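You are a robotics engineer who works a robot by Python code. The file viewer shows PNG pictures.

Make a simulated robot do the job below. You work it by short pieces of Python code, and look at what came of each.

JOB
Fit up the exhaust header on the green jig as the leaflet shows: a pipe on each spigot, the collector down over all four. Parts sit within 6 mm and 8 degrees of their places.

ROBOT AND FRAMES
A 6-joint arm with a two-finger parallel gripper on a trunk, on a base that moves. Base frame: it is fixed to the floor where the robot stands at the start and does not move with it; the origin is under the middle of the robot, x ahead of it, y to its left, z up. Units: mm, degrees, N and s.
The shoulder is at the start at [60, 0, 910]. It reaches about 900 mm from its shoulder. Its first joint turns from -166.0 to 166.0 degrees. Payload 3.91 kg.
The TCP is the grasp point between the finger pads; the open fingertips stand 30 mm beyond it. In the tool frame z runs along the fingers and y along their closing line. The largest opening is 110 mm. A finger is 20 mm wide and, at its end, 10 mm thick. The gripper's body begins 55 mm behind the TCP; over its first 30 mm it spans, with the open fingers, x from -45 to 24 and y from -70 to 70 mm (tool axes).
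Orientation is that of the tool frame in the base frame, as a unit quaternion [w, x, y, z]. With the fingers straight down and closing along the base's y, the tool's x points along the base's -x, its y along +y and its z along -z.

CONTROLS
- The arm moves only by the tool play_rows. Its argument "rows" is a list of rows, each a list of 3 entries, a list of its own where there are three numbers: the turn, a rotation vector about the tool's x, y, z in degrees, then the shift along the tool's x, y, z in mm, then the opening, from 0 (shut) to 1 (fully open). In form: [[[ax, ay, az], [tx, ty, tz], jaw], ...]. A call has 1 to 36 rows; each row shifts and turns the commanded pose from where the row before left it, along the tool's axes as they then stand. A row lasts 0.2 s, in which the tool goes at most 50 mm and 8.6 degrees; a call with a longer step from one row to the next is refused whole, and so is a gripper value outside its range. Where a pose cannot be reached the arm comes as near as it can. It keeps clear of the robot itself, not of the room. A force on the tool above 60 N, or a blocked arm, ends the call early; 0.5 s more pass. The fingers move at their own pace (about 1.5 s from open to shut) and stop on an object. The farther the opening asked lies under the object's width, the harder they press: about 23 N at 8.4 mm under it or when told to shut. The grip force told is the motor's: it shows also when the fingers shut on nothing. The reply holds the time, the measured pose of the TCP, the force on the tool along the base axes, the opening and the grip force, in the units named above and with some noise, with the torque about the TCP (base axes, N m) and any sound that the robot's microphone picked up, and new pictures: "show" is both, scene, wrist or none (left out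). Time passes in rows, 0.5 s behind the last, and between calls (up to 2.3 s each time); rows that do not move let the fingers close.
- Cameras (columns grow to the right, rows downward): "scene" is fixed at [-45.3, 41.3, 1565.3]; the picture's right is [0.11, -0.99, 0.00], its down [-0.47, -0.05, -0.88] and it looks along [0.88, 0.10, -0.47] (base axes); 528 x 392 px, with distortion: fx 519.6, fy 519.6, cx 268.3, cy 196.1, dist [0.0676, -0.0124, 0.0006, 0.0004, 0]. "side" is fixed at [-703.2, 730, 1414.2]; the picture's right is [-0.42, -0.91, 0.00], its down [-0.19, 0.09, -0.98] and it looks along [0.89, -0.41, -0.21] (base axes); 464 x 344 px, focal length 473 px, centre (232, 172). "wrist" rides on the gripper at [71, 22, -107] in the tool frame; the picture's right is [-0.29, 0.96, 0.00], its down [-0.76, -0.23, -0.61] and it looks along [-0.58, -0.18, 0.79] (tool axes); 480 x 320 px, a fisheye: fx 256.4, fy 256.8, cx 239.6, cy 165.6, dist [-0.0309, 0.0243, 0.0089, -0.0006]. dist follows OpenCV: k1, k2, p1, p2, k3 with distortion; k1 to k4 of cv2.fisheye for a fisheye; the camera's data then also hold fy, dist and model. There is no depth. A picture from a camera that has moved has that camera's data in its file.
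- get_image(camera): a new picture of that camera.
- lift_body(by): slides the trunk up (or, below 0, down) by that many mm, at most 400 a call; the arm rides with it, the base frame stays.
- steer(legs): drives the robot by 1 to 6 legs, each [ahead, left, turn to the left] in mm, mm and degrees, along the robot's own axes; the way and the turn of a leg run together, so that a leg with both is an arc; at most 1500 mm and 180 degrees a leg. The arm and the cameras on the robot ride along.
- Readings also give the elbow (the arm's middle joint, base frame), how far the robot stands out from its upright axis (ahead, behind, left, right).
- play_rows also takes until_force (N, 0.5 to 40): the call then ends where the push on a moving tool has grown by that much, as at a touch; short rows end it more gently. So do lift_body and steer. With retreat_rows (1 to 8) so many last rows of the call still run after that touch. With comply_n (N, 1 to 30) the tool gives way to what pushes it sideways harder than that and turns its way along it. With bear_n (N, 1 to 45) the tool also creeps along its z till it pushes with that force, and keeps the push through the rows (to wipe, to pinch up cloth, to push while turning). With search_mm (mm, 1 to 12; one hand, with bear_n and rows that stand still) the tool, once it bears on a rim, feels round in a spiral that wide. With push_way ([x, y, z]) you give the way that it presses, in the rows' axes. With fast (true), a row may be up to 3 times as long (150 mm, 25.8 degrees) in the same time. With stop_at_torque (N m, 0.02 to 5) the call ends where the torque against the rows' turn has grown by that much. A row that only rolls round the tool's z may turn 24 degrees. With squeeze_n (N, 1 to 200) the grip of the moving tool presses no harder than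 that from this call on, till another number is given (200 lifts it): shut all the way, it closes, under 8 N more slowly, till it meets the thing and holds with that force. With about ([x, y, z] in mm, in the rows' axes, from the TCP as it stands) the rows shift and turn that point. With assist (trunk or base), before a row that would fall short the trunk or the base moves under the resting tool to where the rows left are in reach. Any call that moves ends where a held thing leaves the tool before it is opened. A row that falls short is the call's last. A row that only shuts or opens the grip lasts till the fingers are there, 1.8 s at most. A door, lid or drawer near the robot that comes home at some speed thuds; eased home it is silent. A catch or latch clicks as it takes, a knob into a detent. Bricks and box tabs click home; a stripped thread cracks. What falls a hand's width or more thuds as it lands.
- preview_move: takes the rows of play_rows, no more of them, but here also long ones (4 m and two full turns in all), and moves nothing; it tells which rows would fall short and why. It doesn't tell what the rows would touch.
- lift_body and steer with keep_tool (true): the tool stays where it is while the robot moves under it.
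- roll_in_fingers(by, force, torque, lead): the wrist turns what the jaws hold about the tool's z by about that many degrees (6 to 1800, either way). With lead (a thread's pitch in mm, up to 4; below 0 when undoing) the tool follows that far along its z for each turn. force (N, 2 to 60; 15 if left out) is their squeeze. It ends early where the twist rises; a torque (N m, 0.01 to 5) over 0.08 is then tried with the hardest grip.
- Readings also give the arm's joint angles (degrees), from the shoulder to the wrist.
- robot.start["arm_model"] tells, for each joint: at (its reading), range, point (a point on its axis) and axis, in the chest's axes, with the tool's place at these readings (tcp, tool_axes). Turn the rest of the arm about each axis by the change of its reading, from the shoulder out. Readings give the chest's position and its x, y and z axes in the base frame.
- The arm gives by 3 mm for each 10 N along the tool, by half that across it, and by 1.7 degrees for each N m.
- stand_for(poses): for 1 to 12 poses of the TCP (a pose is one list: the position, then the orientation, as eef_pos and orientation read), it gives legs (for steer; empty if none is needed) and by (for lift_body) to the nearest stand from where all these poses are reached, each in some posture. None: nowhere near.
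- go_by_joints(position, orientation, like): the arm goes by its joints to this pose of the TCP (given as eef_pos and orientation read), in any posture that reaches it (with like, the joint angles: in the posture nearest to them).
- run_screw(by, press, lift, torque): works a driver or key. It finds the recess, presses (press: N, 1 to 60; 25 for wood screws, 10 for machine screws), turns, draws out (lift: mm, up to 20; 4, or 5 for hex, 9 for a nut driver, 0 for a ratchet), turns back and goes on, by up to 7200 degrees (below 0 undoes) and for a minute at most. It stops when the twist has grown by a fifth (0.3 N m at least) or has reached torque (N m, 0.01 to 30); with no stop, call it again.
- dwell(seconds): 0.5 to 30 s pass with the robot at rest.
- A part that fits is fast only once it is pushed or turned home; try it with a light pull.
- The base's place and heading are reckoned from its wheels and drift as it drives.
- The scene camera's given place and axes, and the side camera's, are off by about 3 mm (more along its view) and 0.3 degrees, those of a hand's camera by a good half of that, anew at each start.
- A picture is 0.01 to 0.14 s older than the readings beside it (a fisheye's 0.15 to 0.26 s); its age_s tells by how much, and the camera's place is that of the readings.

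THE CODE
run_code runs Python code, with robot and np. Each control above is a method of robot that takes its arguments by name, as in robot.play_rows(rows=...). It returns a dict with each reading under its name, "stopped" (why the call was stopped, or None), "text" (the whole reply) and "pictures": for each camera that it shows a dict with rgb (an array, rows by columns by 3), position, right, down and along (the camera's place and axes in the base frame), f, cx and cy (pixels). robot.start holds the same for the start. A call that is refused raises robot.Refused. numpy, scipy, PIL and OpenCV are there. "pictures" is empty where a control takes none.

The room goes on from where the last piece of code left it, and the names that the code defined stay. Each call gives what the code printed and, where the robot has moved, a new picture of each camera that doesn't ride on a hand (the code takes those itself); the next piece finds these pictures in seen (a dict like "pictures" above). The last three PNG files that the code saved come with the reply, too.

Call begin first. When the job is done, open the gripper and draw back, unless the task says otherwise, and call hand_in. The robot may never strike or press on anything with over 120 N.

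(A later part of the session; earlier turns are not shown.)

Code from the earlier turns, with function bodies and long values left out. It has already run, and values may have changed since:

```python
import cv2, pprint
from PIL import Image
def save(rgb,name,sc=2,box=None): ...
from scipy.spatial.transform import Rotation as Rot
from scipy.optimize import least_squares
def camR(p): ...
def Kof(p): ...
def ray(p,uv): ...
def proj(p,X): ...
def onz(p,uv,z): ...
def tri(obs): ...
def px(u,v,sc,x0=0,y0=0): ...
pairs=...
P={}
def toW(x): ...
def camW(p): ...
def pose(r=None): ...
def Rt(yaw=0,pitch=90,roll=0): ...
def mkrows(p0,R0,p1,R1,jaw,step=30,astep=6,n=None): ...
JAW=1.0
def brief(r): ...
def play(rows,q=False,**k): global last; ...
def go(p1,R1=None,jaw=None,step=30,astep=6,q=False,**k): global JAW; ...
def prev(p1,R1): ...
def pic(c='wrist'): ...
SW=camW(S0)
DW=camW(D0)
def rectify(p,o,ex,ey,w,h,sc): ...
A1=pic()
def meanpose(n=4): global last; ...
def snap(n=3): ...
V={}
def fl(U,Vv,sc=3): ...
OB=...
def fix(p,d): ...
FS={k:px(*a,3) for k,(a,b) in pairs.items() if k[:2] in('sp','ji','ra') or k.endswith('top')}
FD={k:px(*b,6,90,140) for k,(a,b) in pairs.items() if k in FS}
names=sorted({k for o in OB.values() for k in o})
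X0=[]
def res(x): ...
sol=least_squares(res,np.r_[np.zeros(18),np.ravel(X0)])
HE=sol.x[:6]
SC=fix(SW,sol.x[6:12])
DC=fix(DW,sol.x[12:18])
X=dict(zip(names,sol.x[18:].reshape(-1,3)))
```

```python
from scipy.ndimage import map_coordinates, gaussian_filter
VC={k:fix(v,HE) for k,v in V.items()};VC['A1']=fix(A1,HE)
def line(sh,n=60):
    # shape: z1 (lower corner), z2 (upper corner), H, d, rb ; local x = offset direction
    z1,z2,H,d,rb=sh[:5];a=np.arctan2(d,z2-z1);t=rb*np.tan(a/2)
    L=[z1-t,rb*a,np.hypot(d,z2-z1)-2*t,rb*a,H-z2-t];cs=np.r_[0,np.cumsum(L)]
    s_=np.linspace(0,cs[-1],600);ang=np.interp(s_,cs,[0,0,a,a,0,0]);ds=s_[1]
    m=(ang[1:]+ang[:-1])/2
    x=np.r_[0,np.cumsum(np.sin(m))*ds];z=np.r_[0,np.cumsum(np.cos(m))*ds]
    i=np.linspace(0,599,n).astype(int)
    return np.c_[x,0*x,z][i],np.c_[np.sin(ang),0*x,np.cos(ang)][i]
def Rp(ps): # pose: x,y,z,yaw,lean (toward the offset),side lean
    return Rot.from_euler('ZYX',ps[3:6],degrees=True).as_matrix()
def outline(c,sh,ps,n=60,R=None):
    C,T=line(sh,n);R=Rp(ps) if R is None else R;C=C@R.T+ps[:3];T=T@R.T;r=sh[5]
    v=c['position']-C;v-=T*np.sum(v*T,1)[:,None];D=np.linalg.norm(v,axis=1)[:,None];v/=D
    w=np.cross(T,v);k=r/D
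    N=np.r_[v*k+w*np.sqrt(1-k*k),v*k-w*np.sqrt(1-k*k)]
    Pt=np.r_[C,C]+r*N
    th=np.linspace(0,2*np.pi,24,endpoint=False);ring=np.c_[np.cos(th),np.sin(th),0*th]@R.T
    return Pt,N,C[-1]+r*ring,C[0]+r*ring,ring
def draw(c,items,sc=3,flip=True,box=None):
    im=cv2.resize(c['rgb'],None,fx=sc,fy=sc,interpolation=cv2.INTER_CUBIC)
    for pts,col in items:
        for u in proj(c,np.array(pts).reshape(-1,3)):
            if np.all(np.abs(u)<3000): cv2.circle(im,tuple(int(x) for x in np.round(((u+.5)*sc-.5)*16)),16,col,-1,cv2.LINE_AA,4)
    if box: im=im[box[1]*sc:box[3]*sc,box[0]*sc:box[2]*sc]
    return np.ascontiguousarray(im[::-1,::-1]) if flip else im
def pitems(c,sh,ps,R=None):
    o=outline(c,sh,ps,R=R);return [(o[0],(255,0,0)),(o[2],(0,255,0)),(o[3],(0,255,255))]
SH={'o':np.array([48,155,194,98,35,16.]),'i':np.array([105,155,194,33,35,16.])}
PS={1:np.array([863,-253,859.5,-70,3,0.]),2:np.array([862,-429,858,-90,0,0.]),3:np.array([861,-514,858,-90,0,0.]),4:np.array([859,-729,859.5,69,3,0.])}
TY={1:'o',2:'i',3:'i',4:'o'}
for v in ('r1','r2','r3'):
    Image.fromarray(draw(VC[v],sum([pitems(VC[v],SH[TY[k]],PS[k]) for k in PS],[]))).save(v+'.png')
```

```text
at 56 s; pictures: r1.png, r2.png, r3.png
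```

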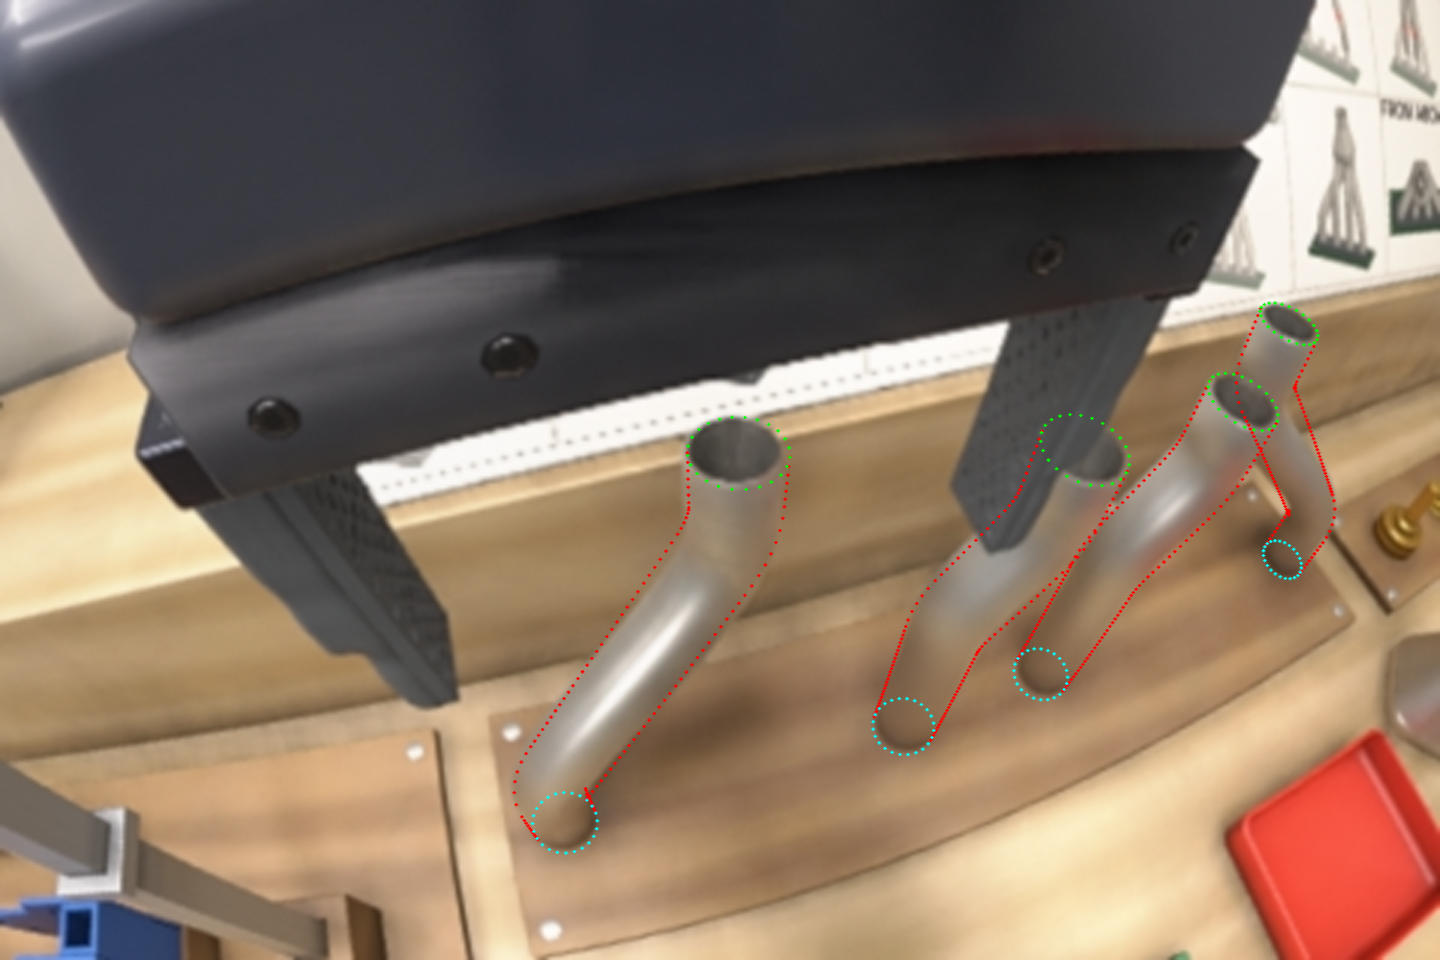

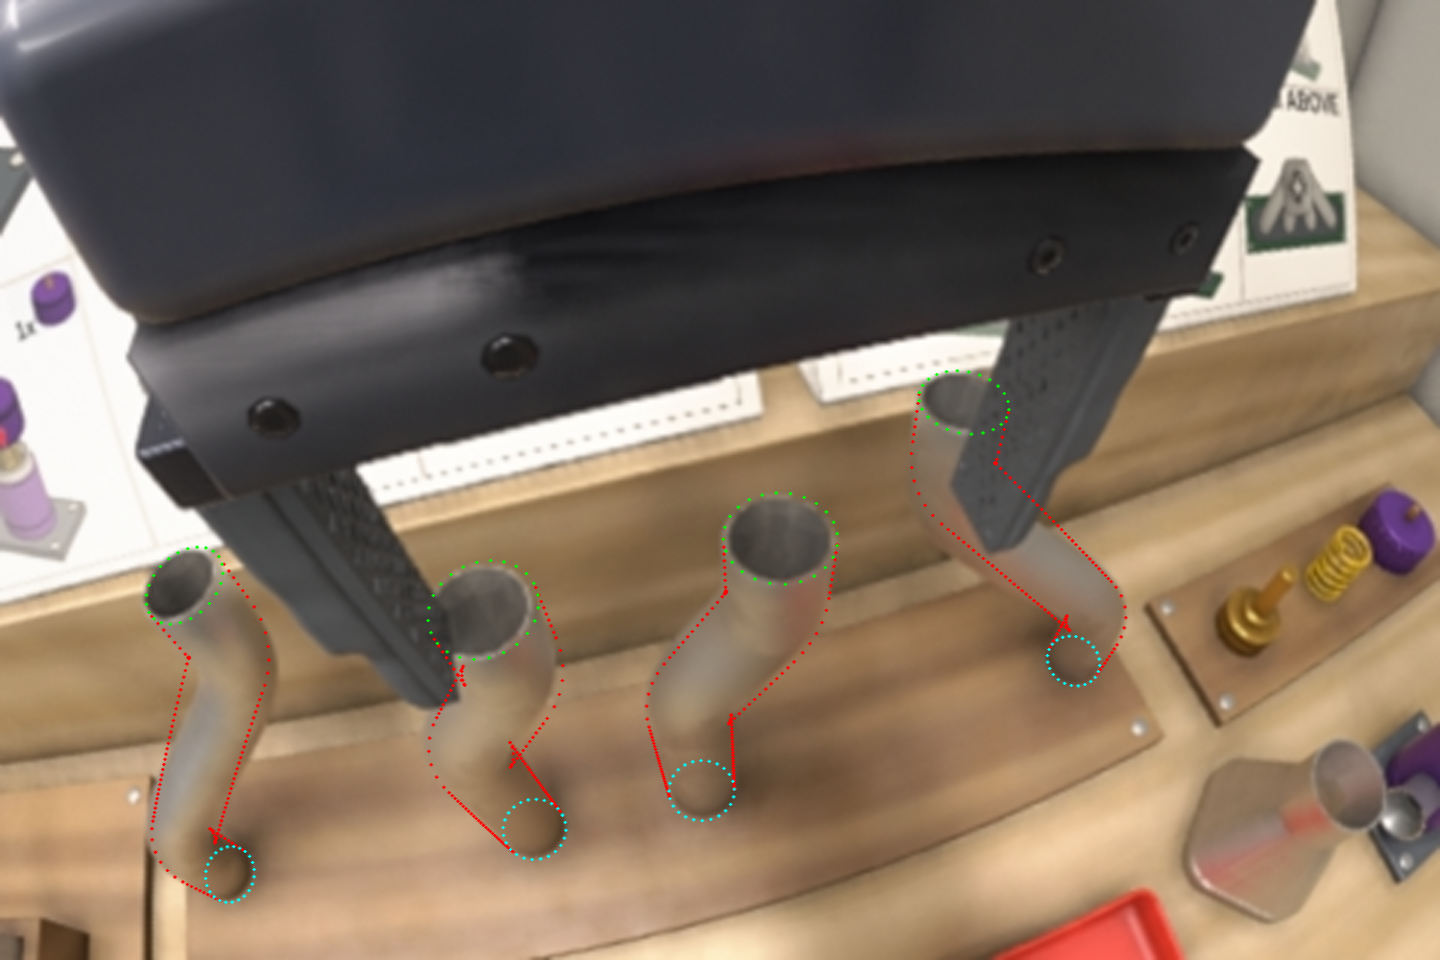

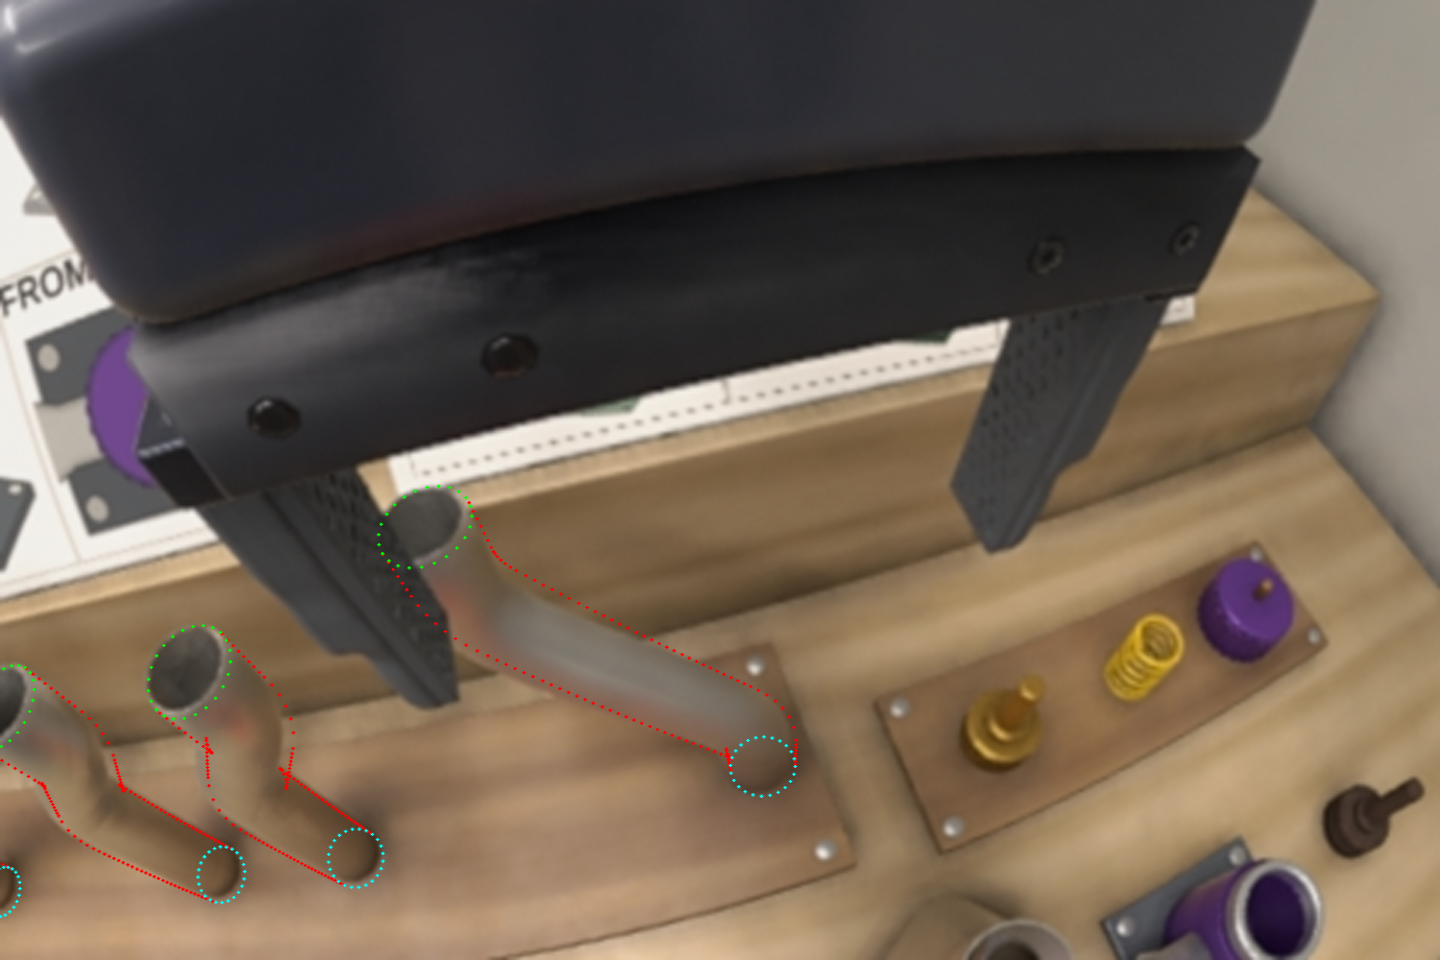

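```python
def polymask(polys):
    m=np.zeros((320,480),np.uint8)
    for pl in polys: cv2.fillPoly(m,[np.round([fl(*p) for p in pl]).astype(np.int32)],1)
    return cv2.dilate(m,np.ones((7,7),np.uint8))
BODY=[(0,0),(1315,0),(1262,150),(1200,295),(1008,322),(357,470),(190,510),(130,440),(120,320),(0,110)]
MOPEN=polymask([BODY,[(195,505),(357,465),(450,610),(460,700),(420,712),(330,655)],[(1008,318),(1170,295),(1090,460),(1020,545),(990,555),(950,485)]])
MBODY=polymask([BODY])
def edgeimg(c):
    if 'lab' not in c:
        lab=cv2.cvtColor(c['rgb'].astype(np.float32)/255,cv2.COLOR_RGB2Lab)
        c['lab']=np.stack([gaussian_filter(lab[...,i],0.5)*w for i,w in enumerate((1,1.5,1.5))],-1)
    return c['lab']
def findedge(c,uv,nn,rng):
    lab=edgeimg(c);t=np.arange(-rng-.5,rng+.51,.125);tt=np.c_[-nn[:,1],nn[:,0]]
    prof=0
    for o in(-.7,0,.7):
        q=uv[:,None]+t[None,:,None]*nn[:,None]+o*tt[:,None]
        prof=prof+np.stack([map_coordinates(lab[...,i],[q[...,1],q[...,0]],order=3,mode='nearest') for i in range(3)],-1)/3
    g=np.linalg.norm(prof[:,8:]-prof[:,:-8],axis=-1);t=t[4:-4];i=g.argmax(1)
    gm=g.max(1);ok=(i>0)&(i<len(t)-1)&(gm>2.0)
    return uv+t[i][:,None]*nn,np.where(ok,np.clip(gm/8,0,1),0)
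def allpts(c,sh,ps,R=None,n=50):
    Pt,N,top,bot,ring=outline(c,sh,ps,n,R)
    return np.r_[Pt,top,bot],np.r_[N,ring,ring]
def visible(c,Pt,tubes,mask=None):
    uv=proj(c,Pt);h,w=c['rgb'].shape[:2]
    ok=(uv[:,0]>4)&(uv[:,0]<w-5)&(uv[:,1]>4)&(uv[:,1]<h-5)
    if mask is not None:
        ii=np.clip(np.round(uv).astype(int),0,[w-1,h-1]);ok&=mask[ii[:,1],ii[:,0]]==0
    d=Pt-c['position'];L=np.linalg.norm(d,axis=1);d/=L[:,None]
    for C,T,r in tubes:
        rel=C-c['position']
        # ray against each cross-section disc
        den=d@T.T;s_=np.sum(rel*T,1)[None]/np.where(np.abs(den)<1e-6,1e-6,den)
        dist=np.linalg.norm(s_[...,None]*d[:,None]-rel[None],axis=-1)
        ok&=~np.any((dist<r-0.8)&(s_<L[:,None]-1)&(s_>0),axis=1)
    return ok
def tube(sh,ps,R=None):
    C,T=line(sh,240);R=Rp(ps) if R is None else R;return C@R.T+ps[:3],T@R.T,sh[5]
def matches(c,sh,ps,tubes,mask,rng,R=None):
    Pt,N=allpts(c,sh,ps,R);ok=visible(c,Pt,tubes,mask)
    Rm=Rp(ps) if R is None else R
    ok[100:124]&=np.sum(N[100:124]*(c['position']-Pt[100:124]),1)<0   # only the far half of the top rim is an outline
    uv=proj(c,Pt);nn=proj(c,Pt+N*.2)-uv
    for a in(100,124):
        tg=np.roll(uv[a:a+24],1,0)-np.roll(uv[a:a+24],-1,0);nn[a:a+24]=np.c_[-tg[:,1],tg[:,0]]
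    nn/=np.linalg.norm(nn,axis=1)[:,None]+1e-9
    tg,w=findedge(c,uv,nn,rng);return tg,nn,w*ok
views=[(VC[v],MOPEN) for v in('r1','r2','r3','A1','j2','j3','c1')]+[(SC,None),(DC,None)]
def unpack(x): return {'o':x[:6],'i':np.r_[x[6:8],x[2],x[8],x[4:6]]},{k:x[9+6*(k-1):15+6*(k-1)] for k in(1,2,3,4)}
SH['o'][5]=15
x=np.r_[SH['o'],SH['i'][[0,1,3]],np.ravel([PS[k] for k in(1,2,3,4)])];xi=x.copy()
for rng in(3,2.5,1.5,1.5):
    SH,PS=unpack(x);tubes=[tube(SH[TY[k]],PS[k]) for k in PS]
    M=[(c,k,matches(c,SH[TY[k]],PS[k],tubes,m,rng if m is not None else min(rng,1.5))) for c,m in views for k in PS]
    M=[m for m in M if m[2][2].sum()>2]
    def res(x):
        sh,ps=unpack(x);e=[]
        for c,k,(tg,nn,w) in M: e.append((np.sum((proj(c,allpts(c,sh[TY[k]],ps[k])[0])-tg)*nn,1)*w)[w>0])
        return np.r_[np.concatenate(e),(x-xi)/10]
    so=least_squares(res,x,loss='soft_l1',f_scale=.4,diff_step=None,x_scale=1,max_nfev=8,jac=lambda x:np.array([(res(x+d)-res(x-d))/.4 for d in np.eye(len(x))*.2]).T);x=so.x
    print(rng,np.median(np.abs(so.fun)),len(so.fun))
SH,PS=unpack(x);print(SH)
for k in PS: print(k,PS[k],'top',tube(SH[TY[k]],PS[k])[0][-1])
Image.fromarray(draw(VC['A1'],sum([pitems(VC['A1'],SH[TY[k]],PS[k]) for k in PS],[]))).save('a.png')
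Image.fromarray(draw(SC,sum([pitems(SC,SH[TY[k]],PS[k]) for k in PS],[]),6,False,(130,145,350,305))).save('b.png')
```

```text
3 0.22076201148588803 2386
2.5 0.18611973627431833 2671
1.5 0.17492280004026142 2635
1.5 0.17112451904671164 2632
{'o': array([ 55.33, 134.26, 189.61,  98.01,  50.38,  15.95]), 'i': array([113.22, 155.52, 189.61,  31.1 ,  50.38,  15.95])}
1 [ 863.78 -252.69  862.2   -68.27    2.68    0.95] top [ 900.38 -353.04 1046.99]
2 [ 862.69 -429.66  861.38  -90.78    0.12    0.32] top [ 861.19 -461.15 1050.92]
3 [ 861.93 -515.39  861.37  -88.77    0.12    0.57] top [ 860.71 -546.93 1050.91]
4 [ 859.62 -726.79  861.96   68.24    2.43   -0.38] top [ 897.72 -627.9  1047.24]
at 56 s; pictures: a.png, b.png
```

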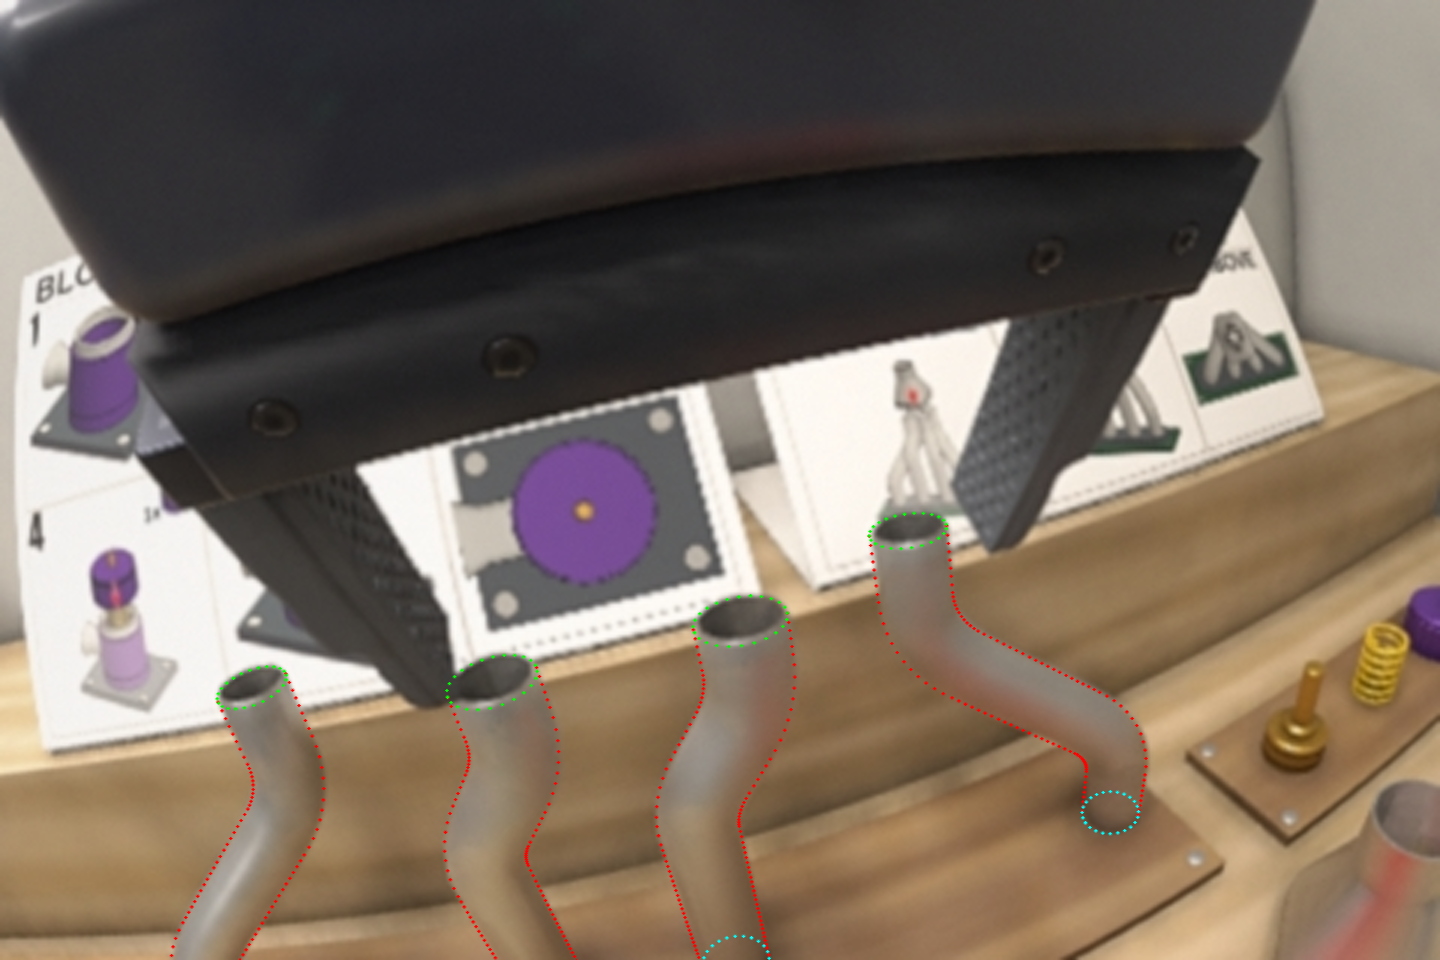

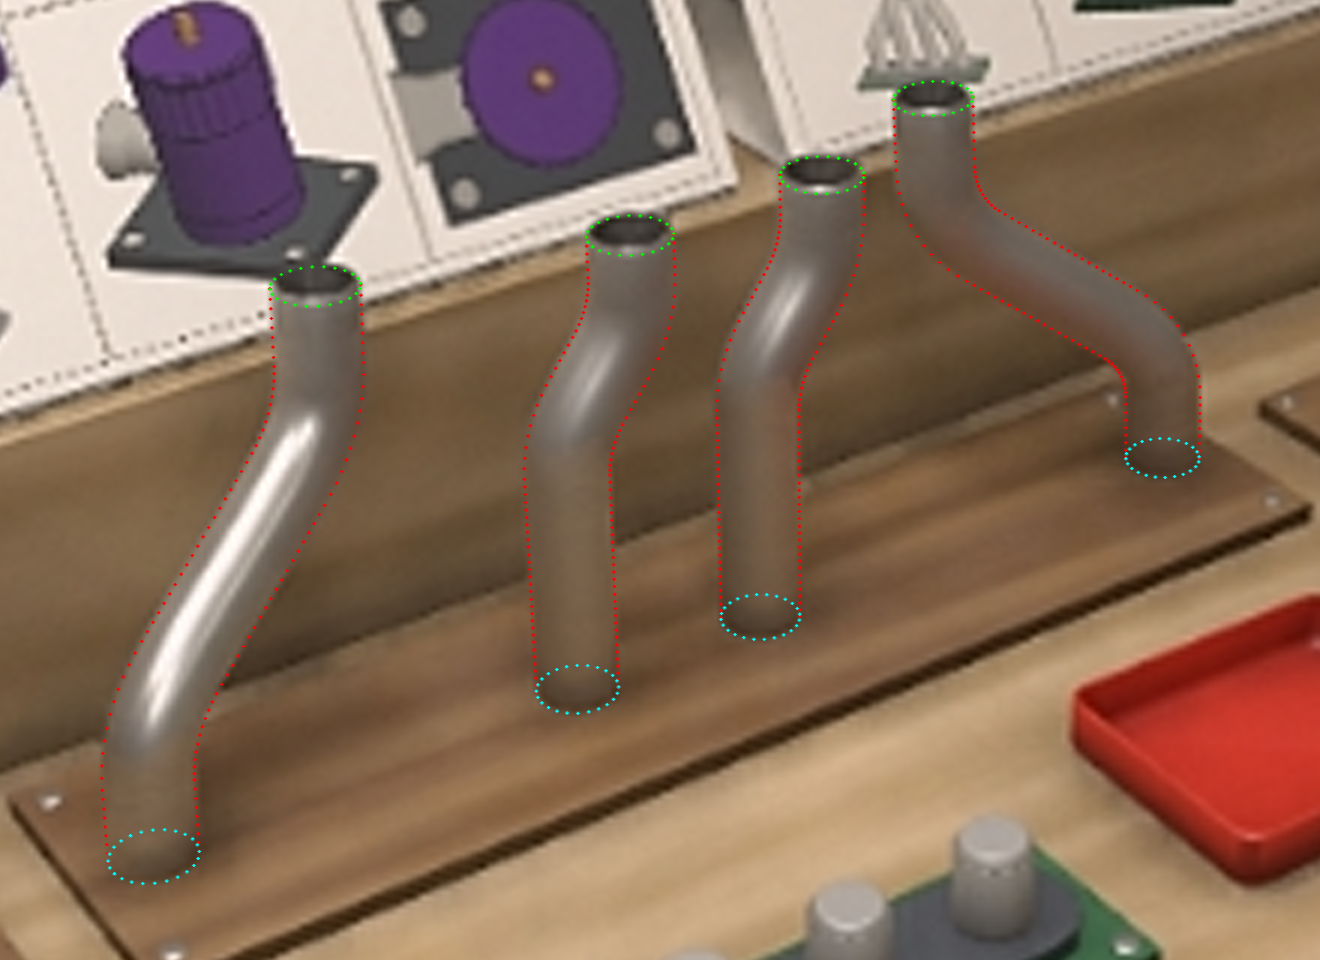

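```python
go([660,-470,1090],Rt(-45,90))
last=robot.lift_body(by=80);brief(last)
def Rz(a): return Rot.from_euler('z',a,degrees=True).as_matrix()
def gof(p,R=None,jaw=None,tol=.5,**k):
    r=go(p,R,jaw,q=True,**k)
    for i in range(2):
        p0,R0=pose()
        if r['stopped']: break
        ea=0 if R is None else np.degrees(Rot.from_matrix(R0.T@R).magnitude())
        if np.linalg.norm(p0-p)<tol and ea<.25: break
        r=go(p,R,q=True,**k)
    brief(r);return r
top4=tube(SH['o'],PS[4])[0][-1]
Rpipe=Rp(PS[4]); ax=Rpipe[:,2]
Rg4=Rpipe@Rt(-90,90)
print(Rg4)
prev(top4+ax*80,Rg4);prev(top4,Rg4)
gof(top4+ax*60,Rg4,jaw=.6)
G=fix(snap(),HE)
Image.fromarray(draw(G,pitems(G,SH['o'],PS[4]))).save('a.png')
```

```text
t 57.4 pW [ 660.43 -468.97 1090.1 ] F [ 0.8  -0.45 -0.6 ] T [ 0.01 -0.01 -0.01] w 110.2 g 0.1 J [-0.1, 12.0, 0.0, 82.6, 0.0, 84.9, 45.1] stop None
   > joints allow a turn about the tool's z of: [120.0, -210.0]
t 59.0 pW [ 659.64 -470.15 1170.2 ] F [0.2  0.22 0.5 ] T [-0.03  0.01  0.01] w 110.2 g 0.1 J [-0.1, 12.0, 0.0, 82.7, -0.1, 84.9, 45.1] stop None
[[-0.93  0.37 -0.01]
 [ 0.37  0.93 -0.04]
 [-0.01 -0.04 -1.  ]]
every row is in reach
every row is in reach
t 62.9 pW [ 897.83 -625.41 1105.  ] F [ 0.07 -0.07  0.8 ] T [-0.01 -0.    0.  ] w 65.7 g 0.1 J [13.3, 60.2, 0.0, 18.8, -2.4, 100.8, 8.1] stop None
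   > joints allow a turn about the tool's z of: [160.0, -180.0]
at 63 s; pictures: scene, side, a.png
```

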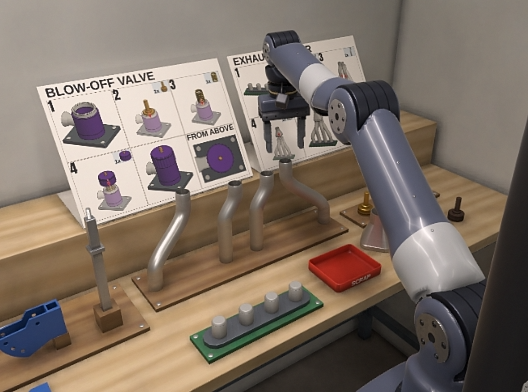

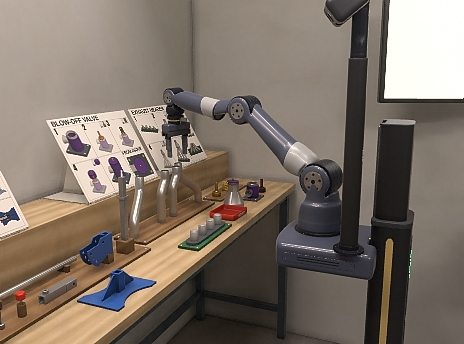

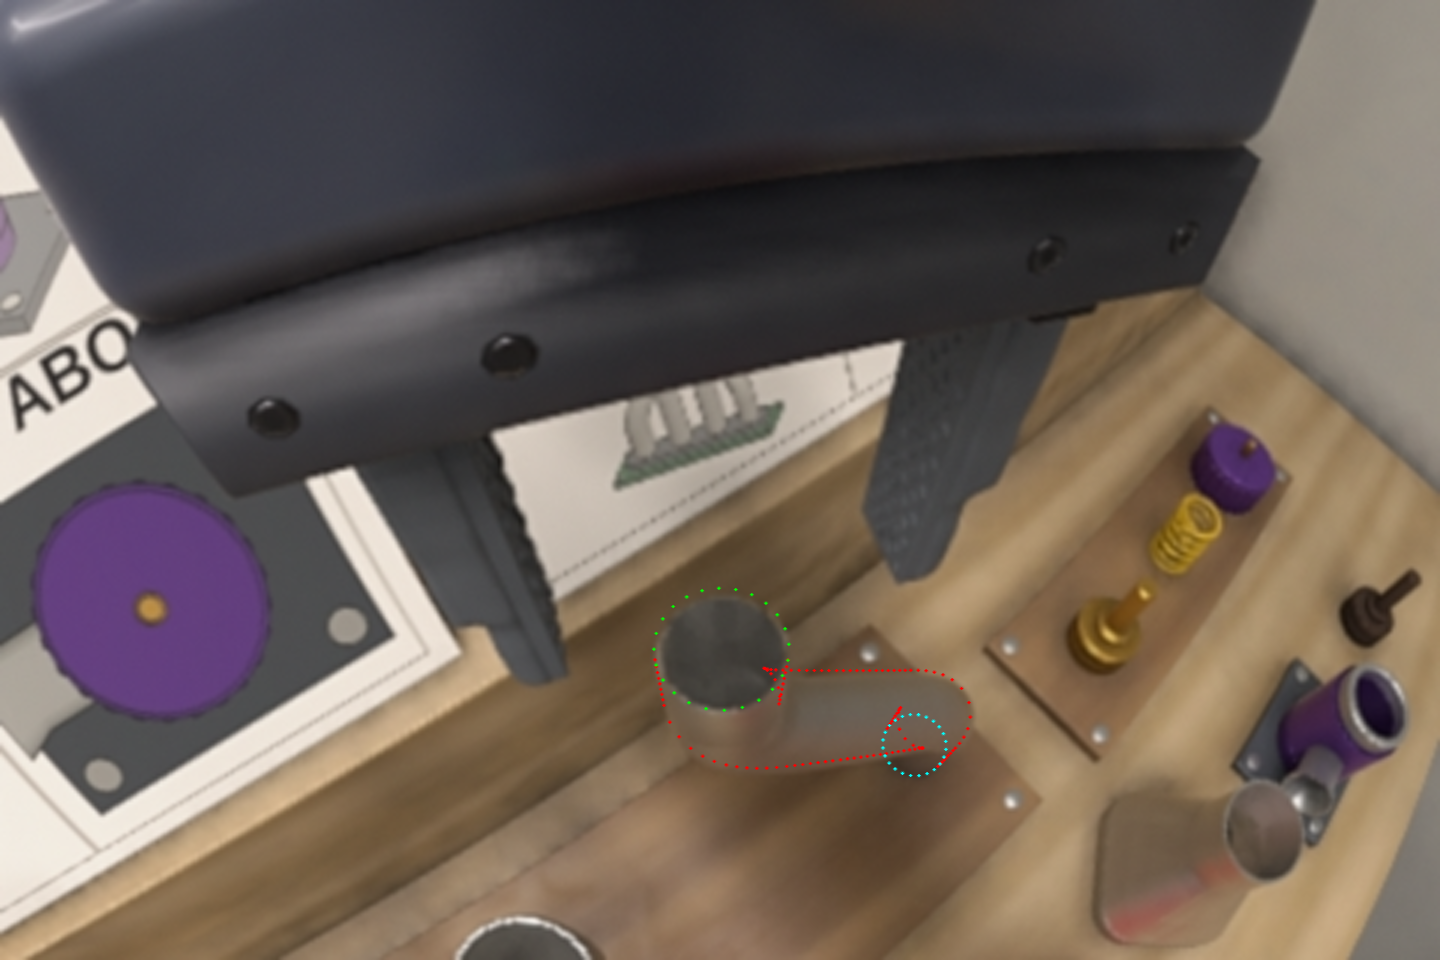

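```python
def fingermask(c,width):
    # projected finger boxes for the present opening, in the corrected camera
    p,R=pose();m=np.zeros((320,480),np.uint8)
    for sg in(1,-1):
        pts=np.array([[x,sg*(width/2+y),z] for x in(-11,11) for y,z in((0,31),(10,31),(0,-55),(22,-55),(18,8))])
        uv=proj(c,pts@R.T+p);cv2.fillConvexPoly(m,cv2.convexHull(np.round(uv).astype(np.int32)),1)
    return cv2.dilate(m,np.ones((5,5),np.uint8))|MBODY
def wsnap():
    c=fix(snap(),HE);c['mask']=fingermask(c,last['width']);c['tool']=pose();return c
def fsnap(name,n=3):
    c=dict(SC if name=='scene' else DC);c.pop('lab',None)
    c['rgb']=np.mean([robot.get_image(camera=name)['pictures'][name]['rgb'] for i in range(n)],0).round().astype(np.uint8);c['mask']=None;return c
def refit(k,ps,cams,sig=(3,3,2,2,1,1),rngs=(3,2,1.5),others=()):
    sh=SH[TY[k]];ps0=np.array(ps,float);ps=ps0.copy();sig=np.array(sig,float)
    for rng in rngs:
        tubes=[tube(sh,ps)]+[tube(SH[TY[j]],PS[j]) for j in others]
        M=[(c,matches(c,sh,ps,tubes,c.get('mask'),rng if c.get('model')=='fisheye' else min(rng,2))) for c in cams]
        def res(x): return np.r_[np.concatenate([(np.sum((proj(c,allpts(c,sh,x)[0])-tg)*nn,1)*w)[w>0] for c,(tg,nn,w) in M]),(x-ps0)/sig]
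        so=least_squares(res,ps,loss='soft_l1',f_scale=.4,max_nfev=10,jac=lambda x:np.array([(res(x+d)-res(x-d))/.2 for d in np.eye(6)*.1]).T);ps=so.x
    print('pipe',k,ps,'top',tube(sh,ps)[0][-1],'med',np.median(np.abs(so.fun)).round(2),[int((m[1][2]>0).sum()) for m in M])
    return ps
G=wsnap()
ps=refit(4,PS[4],[G],sig=(2,2,.3,.5,.3,.3))
top=tube(SH['o'],ps)[0][-1]
go(top+ax*25,Rg4,step=8)
gof(top-ax*1,Rg4,step=5,until_force=5)
G=wsnap()
ps=refit(4,ps,[G],sig=(2,2,.3,.5,.3,.3))
p,R=pose();print('top in tool',R.T@(tube(SH['o'],ps)[0][-1]-p))
Image.fromarray(draw(G,pitems(G,SH['o'],ps))).save('a.png')
```

```text
pipe 4 [ 857.85 -726.64  861.92   68.51    2.42   -0.5 ] top [ 895.11 -627.48 1047.23] med 0.11 [73]
t 65.4 pW [ 897.59 -627.47 1071.2 ] F [-0.56 -0.03  0.4 ] T [ 0.01  0.02 -0.01] w 65.7 g 0.1 J [13.5, 59.4, 0.0, 26.1, -2.4, 94.4, 8.1] stop None
   > joints allow a turn about the tool's z of: [160.0, -180.0]
t 68.0 pW [ 895.06 -627.89 1046.5 ] F [-0.19 -0.36  0.  ] T [0. 0. 0.] w 65.7 g 0.0 J [13.5, 59.4, 0.0, 30.3, -2.4, 90.3, 8.3] stop None
   > joints allow a turn about the tool's z of: [160.0, -180.0]
pipe 4 [ 859.89 -726.5   861.94   68.38    2.41   -0.38] top [ 897.72 -627.6  1047.27] med 0.16 [72]
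top in tool [-2.36  1.23 -0.81]
at 69 s; pictures: scene, side, a.png
```

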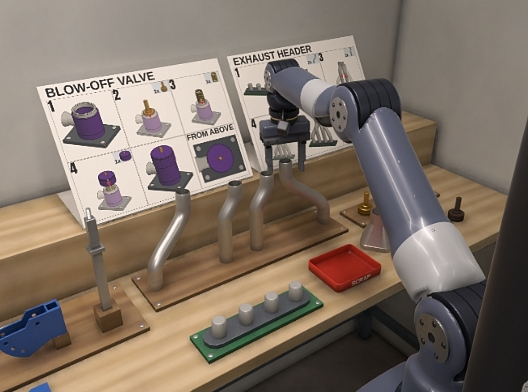

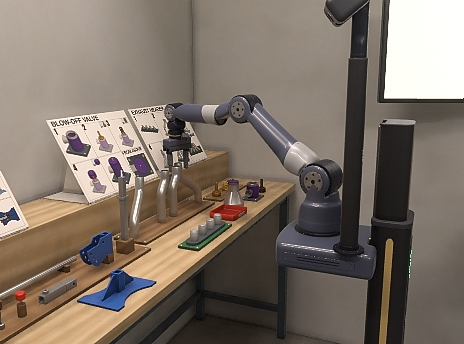

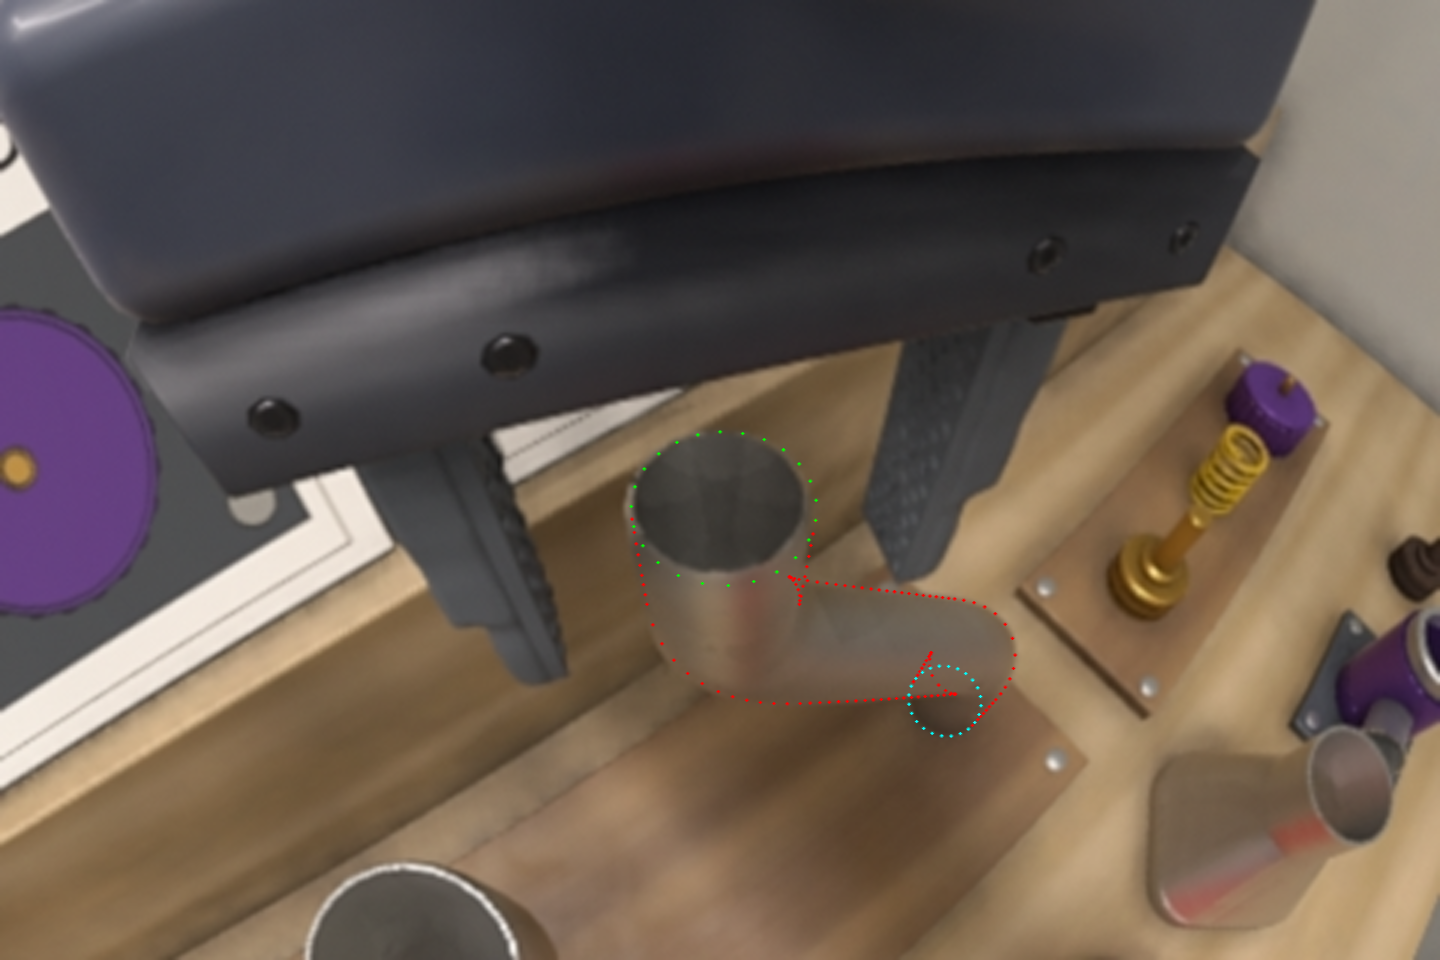

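```python
p,R=pose()
go(p+R@np.array([-2,1.,1]),Rg4)
def jaw(j,**k):
    global JAW
    JAW=j;return play([[[0,0,0],[0,0,0],float(j)]]+[[[0,0,0],[0,0,0],float(j)]]*3,**k)
def force(t=1.0):
    global last
    last=robot.dwell(seconds=t);return toW(last['wrist_force']),toW(last['ft_torque'])
print(force())
jaw(.36)
jaw(0)
print(force())
G=wsnap()
ps=refit(4,ps,[G],sig=(2,2,.5,1,.5,.5))
p,R=pose();print('top in tool',R.T@(tube(SH['o'],ps)[0][-1]-p))
Image.fromarray(draw(G,pitems(G,SH['o'],ps))).save('a.png')
```

```text
t 69.1 pW [ 897.6  -625.07 1045.1 ] F [-0.42 -0.02  0.3 ] T [-0.01 -0.   -0.01] w 65.7 g 0.0 J [13.3, 59.7, 0.0, 29.9, -2.6, 90.1, 8.1] stop None
   > joints allow a turn about the tool's z of: [160.0, -180.0]
(array([ 0.39,  0.59, -1.4 ]), array([ 0.01, -0.01,  0.  ]))
t 71.5 pW [ 897.32 -625.08 1045.1 ] F [-0.55 -0.31 -0.5 ] T [0.01 0.01 0.02] w 40.0 g 0.1 J [13.3, 59.7, 0.0, 29.8, -2.6, 90.3, 8.2] stop None
   > mean force: [-0.18, 0.0, -0.1]
   > joints allow a turn about the tool's z of: [160.0, -180.0]
t 72.9 pW [ 895.53 -627.37 1044.4 ] F [-0.1  -0.85  0.  ] T [-0.06  0.03 -0.01] w 31.7 g 22.6 J [13.3, 59.7, 0.0, 29.8, -2.6, 90.4, 8.2] stop None
   > mean force: [0.43, -0.99, 0.04]
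   > joints allow a turn about the tool's z of: [160.0, -180.0]
(array([-1.41, -1.42,  0.1 ]), array([-0.01,  0.03, -0.04]))
pipe 4 [ 859.44 -726.11  861.9    68.49    2.59   -0.45] top [ 897.1  -626.49 1046.88] med 0.15 [56]
top in tool [-1.12  1.19 -2.53]
at 74 s; pictures: scene, side, a.png
```

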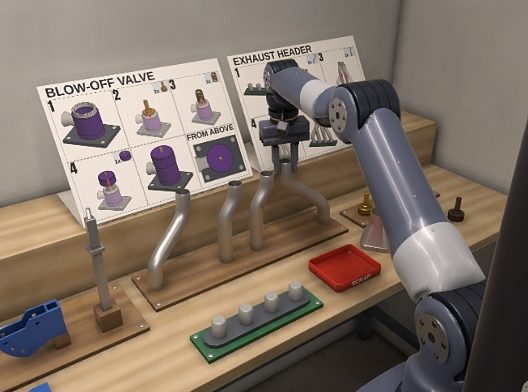

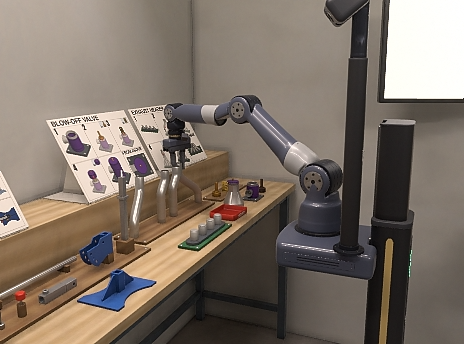

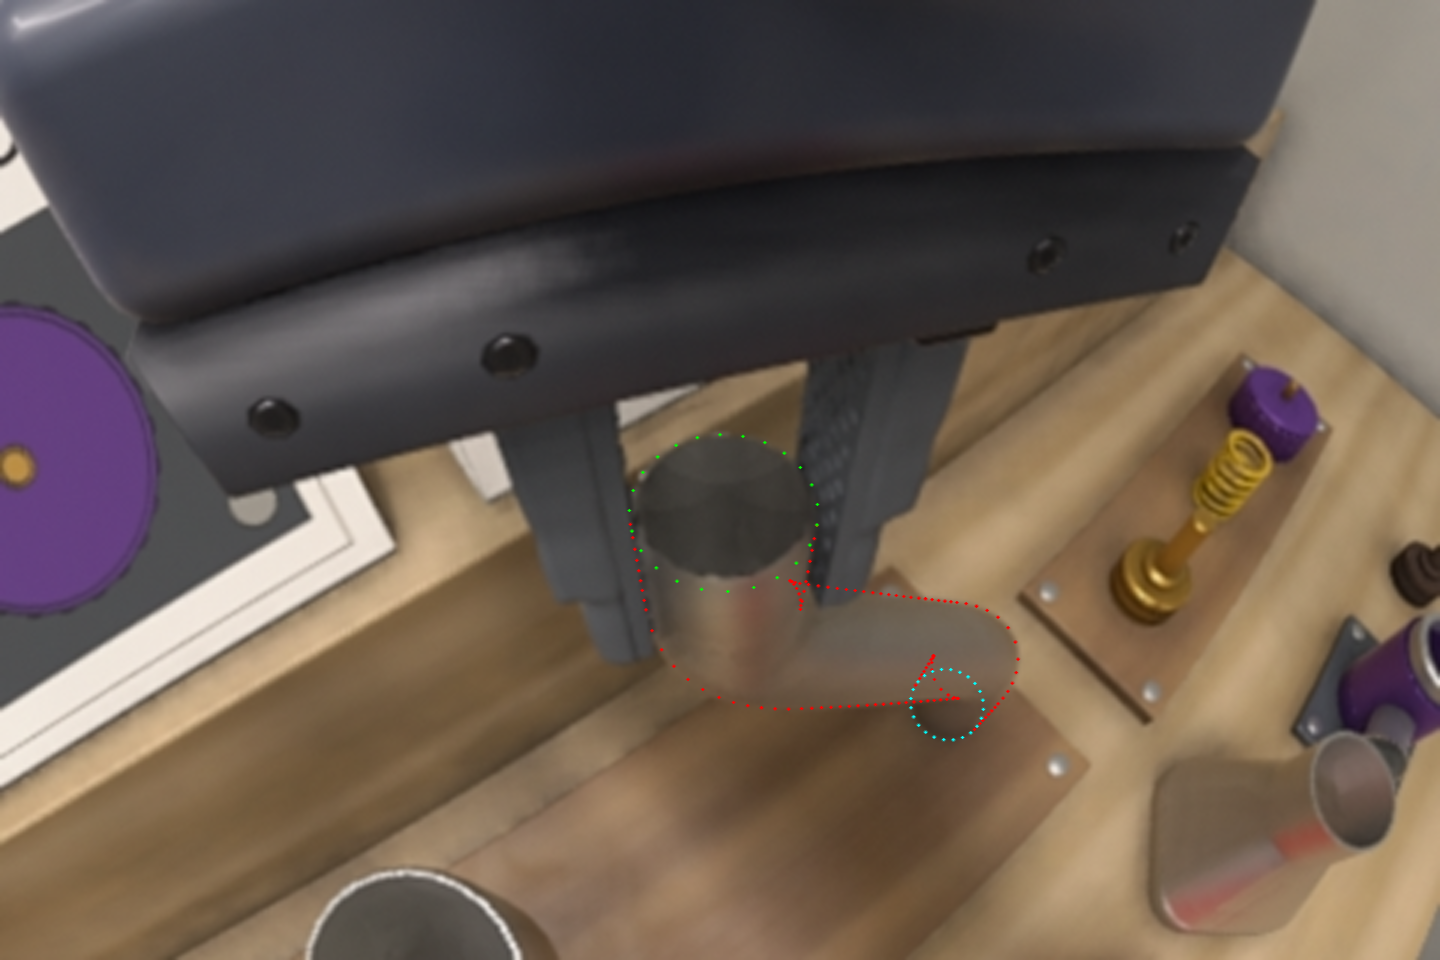

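```python
print(last['text'])
def rel(d,n=None,step=5,**k):
    p,R=pose();return play(mkrows(p,R,p+np.array(d,float),R,JAW,step,n=n),**k)
for i in range(4):
    r=rel(ax*15,step=3,until_force=8)
    if r['stopped']: break
print(robot.dwell(seconds=1)['text'])
G=wsnap();save(G['rgb'][::-1,::-1],'a.png',2)
save(fsnap('scene')['rgb'],'b.png',6,(230,110,380,260))
```

```text
t: 73.9
eef_pos: [1085.3, 133.1, 1044.4]
orientation: [0.008, -0.176, 0.984, -0.022]
wrist_force: [-0.1, -2.0, 0.1]
mean force: [0.7, -1.67, 0.1]
ft_torque: [-0.03, 0.02, -0.04]
width: 31.7
grasp_force: 23.1
joint angles: [13.3, 59.7, 0.0, 29.8, -2.7, 90.4, 8.2]
elbow: [783.4, -20.2, 1277.9]
trunk travel left (down, up): [-510.0, 80.0]
robot x, y, heading: [475.4, -203.6, 42.0]
stands out: [727.0, 296.0, 296.0, 296.0]
chest position: [477.1, -200.1, 1070.4]
chest axes: [[0.7448, 0.6673, -0.0012], [-0.6673, 0.7448, 0.0001], [0.001, 0.0008, 1.0]]
t 76.0 pW [ 896.93 -627.15 1058.7 ] F [-0.18 -0.65 -3.3 ] T [-0.1   0.06  0.  ] w 31.7 g 23.5 J [13.2, 59.6, 0.0, 27.7, -2.7, 92.6, 8.2] stop None
   > joints allow a turn about the tool's z of: [160.0, -180.0]
t 77.6 pW [ 895.72 -625.52 1075.8 ] F [-1.68 -0.37 -1.7 ] T [ 0.14 -0.05 -0.02] w 31.7 g 23.0 J [13.3, 59.3, 0.0, 25.7, -2.4, 94.8, 8.0] stop None
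   > joints allow a turn about the tool's z of: [160.0, -180.0]
t 79.3 pW [ 897.56 -625.56 1090.1 ] F [ 0.41  0.3  -2.  ] T [ 0.09 -0.04 -0.01] w 31.7 g 22.5 J [13.3, 59.6, 0.0, 22.6, -2.4, 97.7, 7.9] stop None
   > joints allow a turn about the tool's z of: [160.0, -180.0]
t 80.9 pW [ 897.81 -623.64 1106.5 ] F [ 0.43 -0.12 -2.6 ] T [ 0.11 -0.03  0.  ] w 31.7 g 22.9 J [13.1, 59.7, 0.0, 19.8, -2.4, 100.4, 7.9] stop None
   > joints allow a turn about the tool's z of: [160.0, -180.0]
t: 81.9
eef_pos: [1084.5, 137.2, 1106.2]
orientation: [0.007, -0.177, 0.984, -0.02]
wrist_force: [-0.7, 1.0, -2.8]
mean force: [0.18, -0.16, -2.39]
ft_torque: [0.11, 0.06, -0.01]
width: 31.7
grasp_force: 22.9
joint angles: [13.1, 59.7, 0.0, 19.8, -2.4, 100.4, 7.9]
elbow: [782.4, -17.4, 1278.3]
trunk travel left (down, up): [-510.0, 80.0]
robot x, y, heading: [475.4, -203.6, 42.0]
stands out: [727.0, 296.0, 296.0, 296.0]
chest position: [477.2, -199.8, 1070.3]
chest axes: [[0.7448, 0.6673, -0.0014], [-0.6673, 0.7448, 0.0], [0.001, 0.001, 1.0]]
at 82 s; pictures: scene, side, a.png, b.png
```

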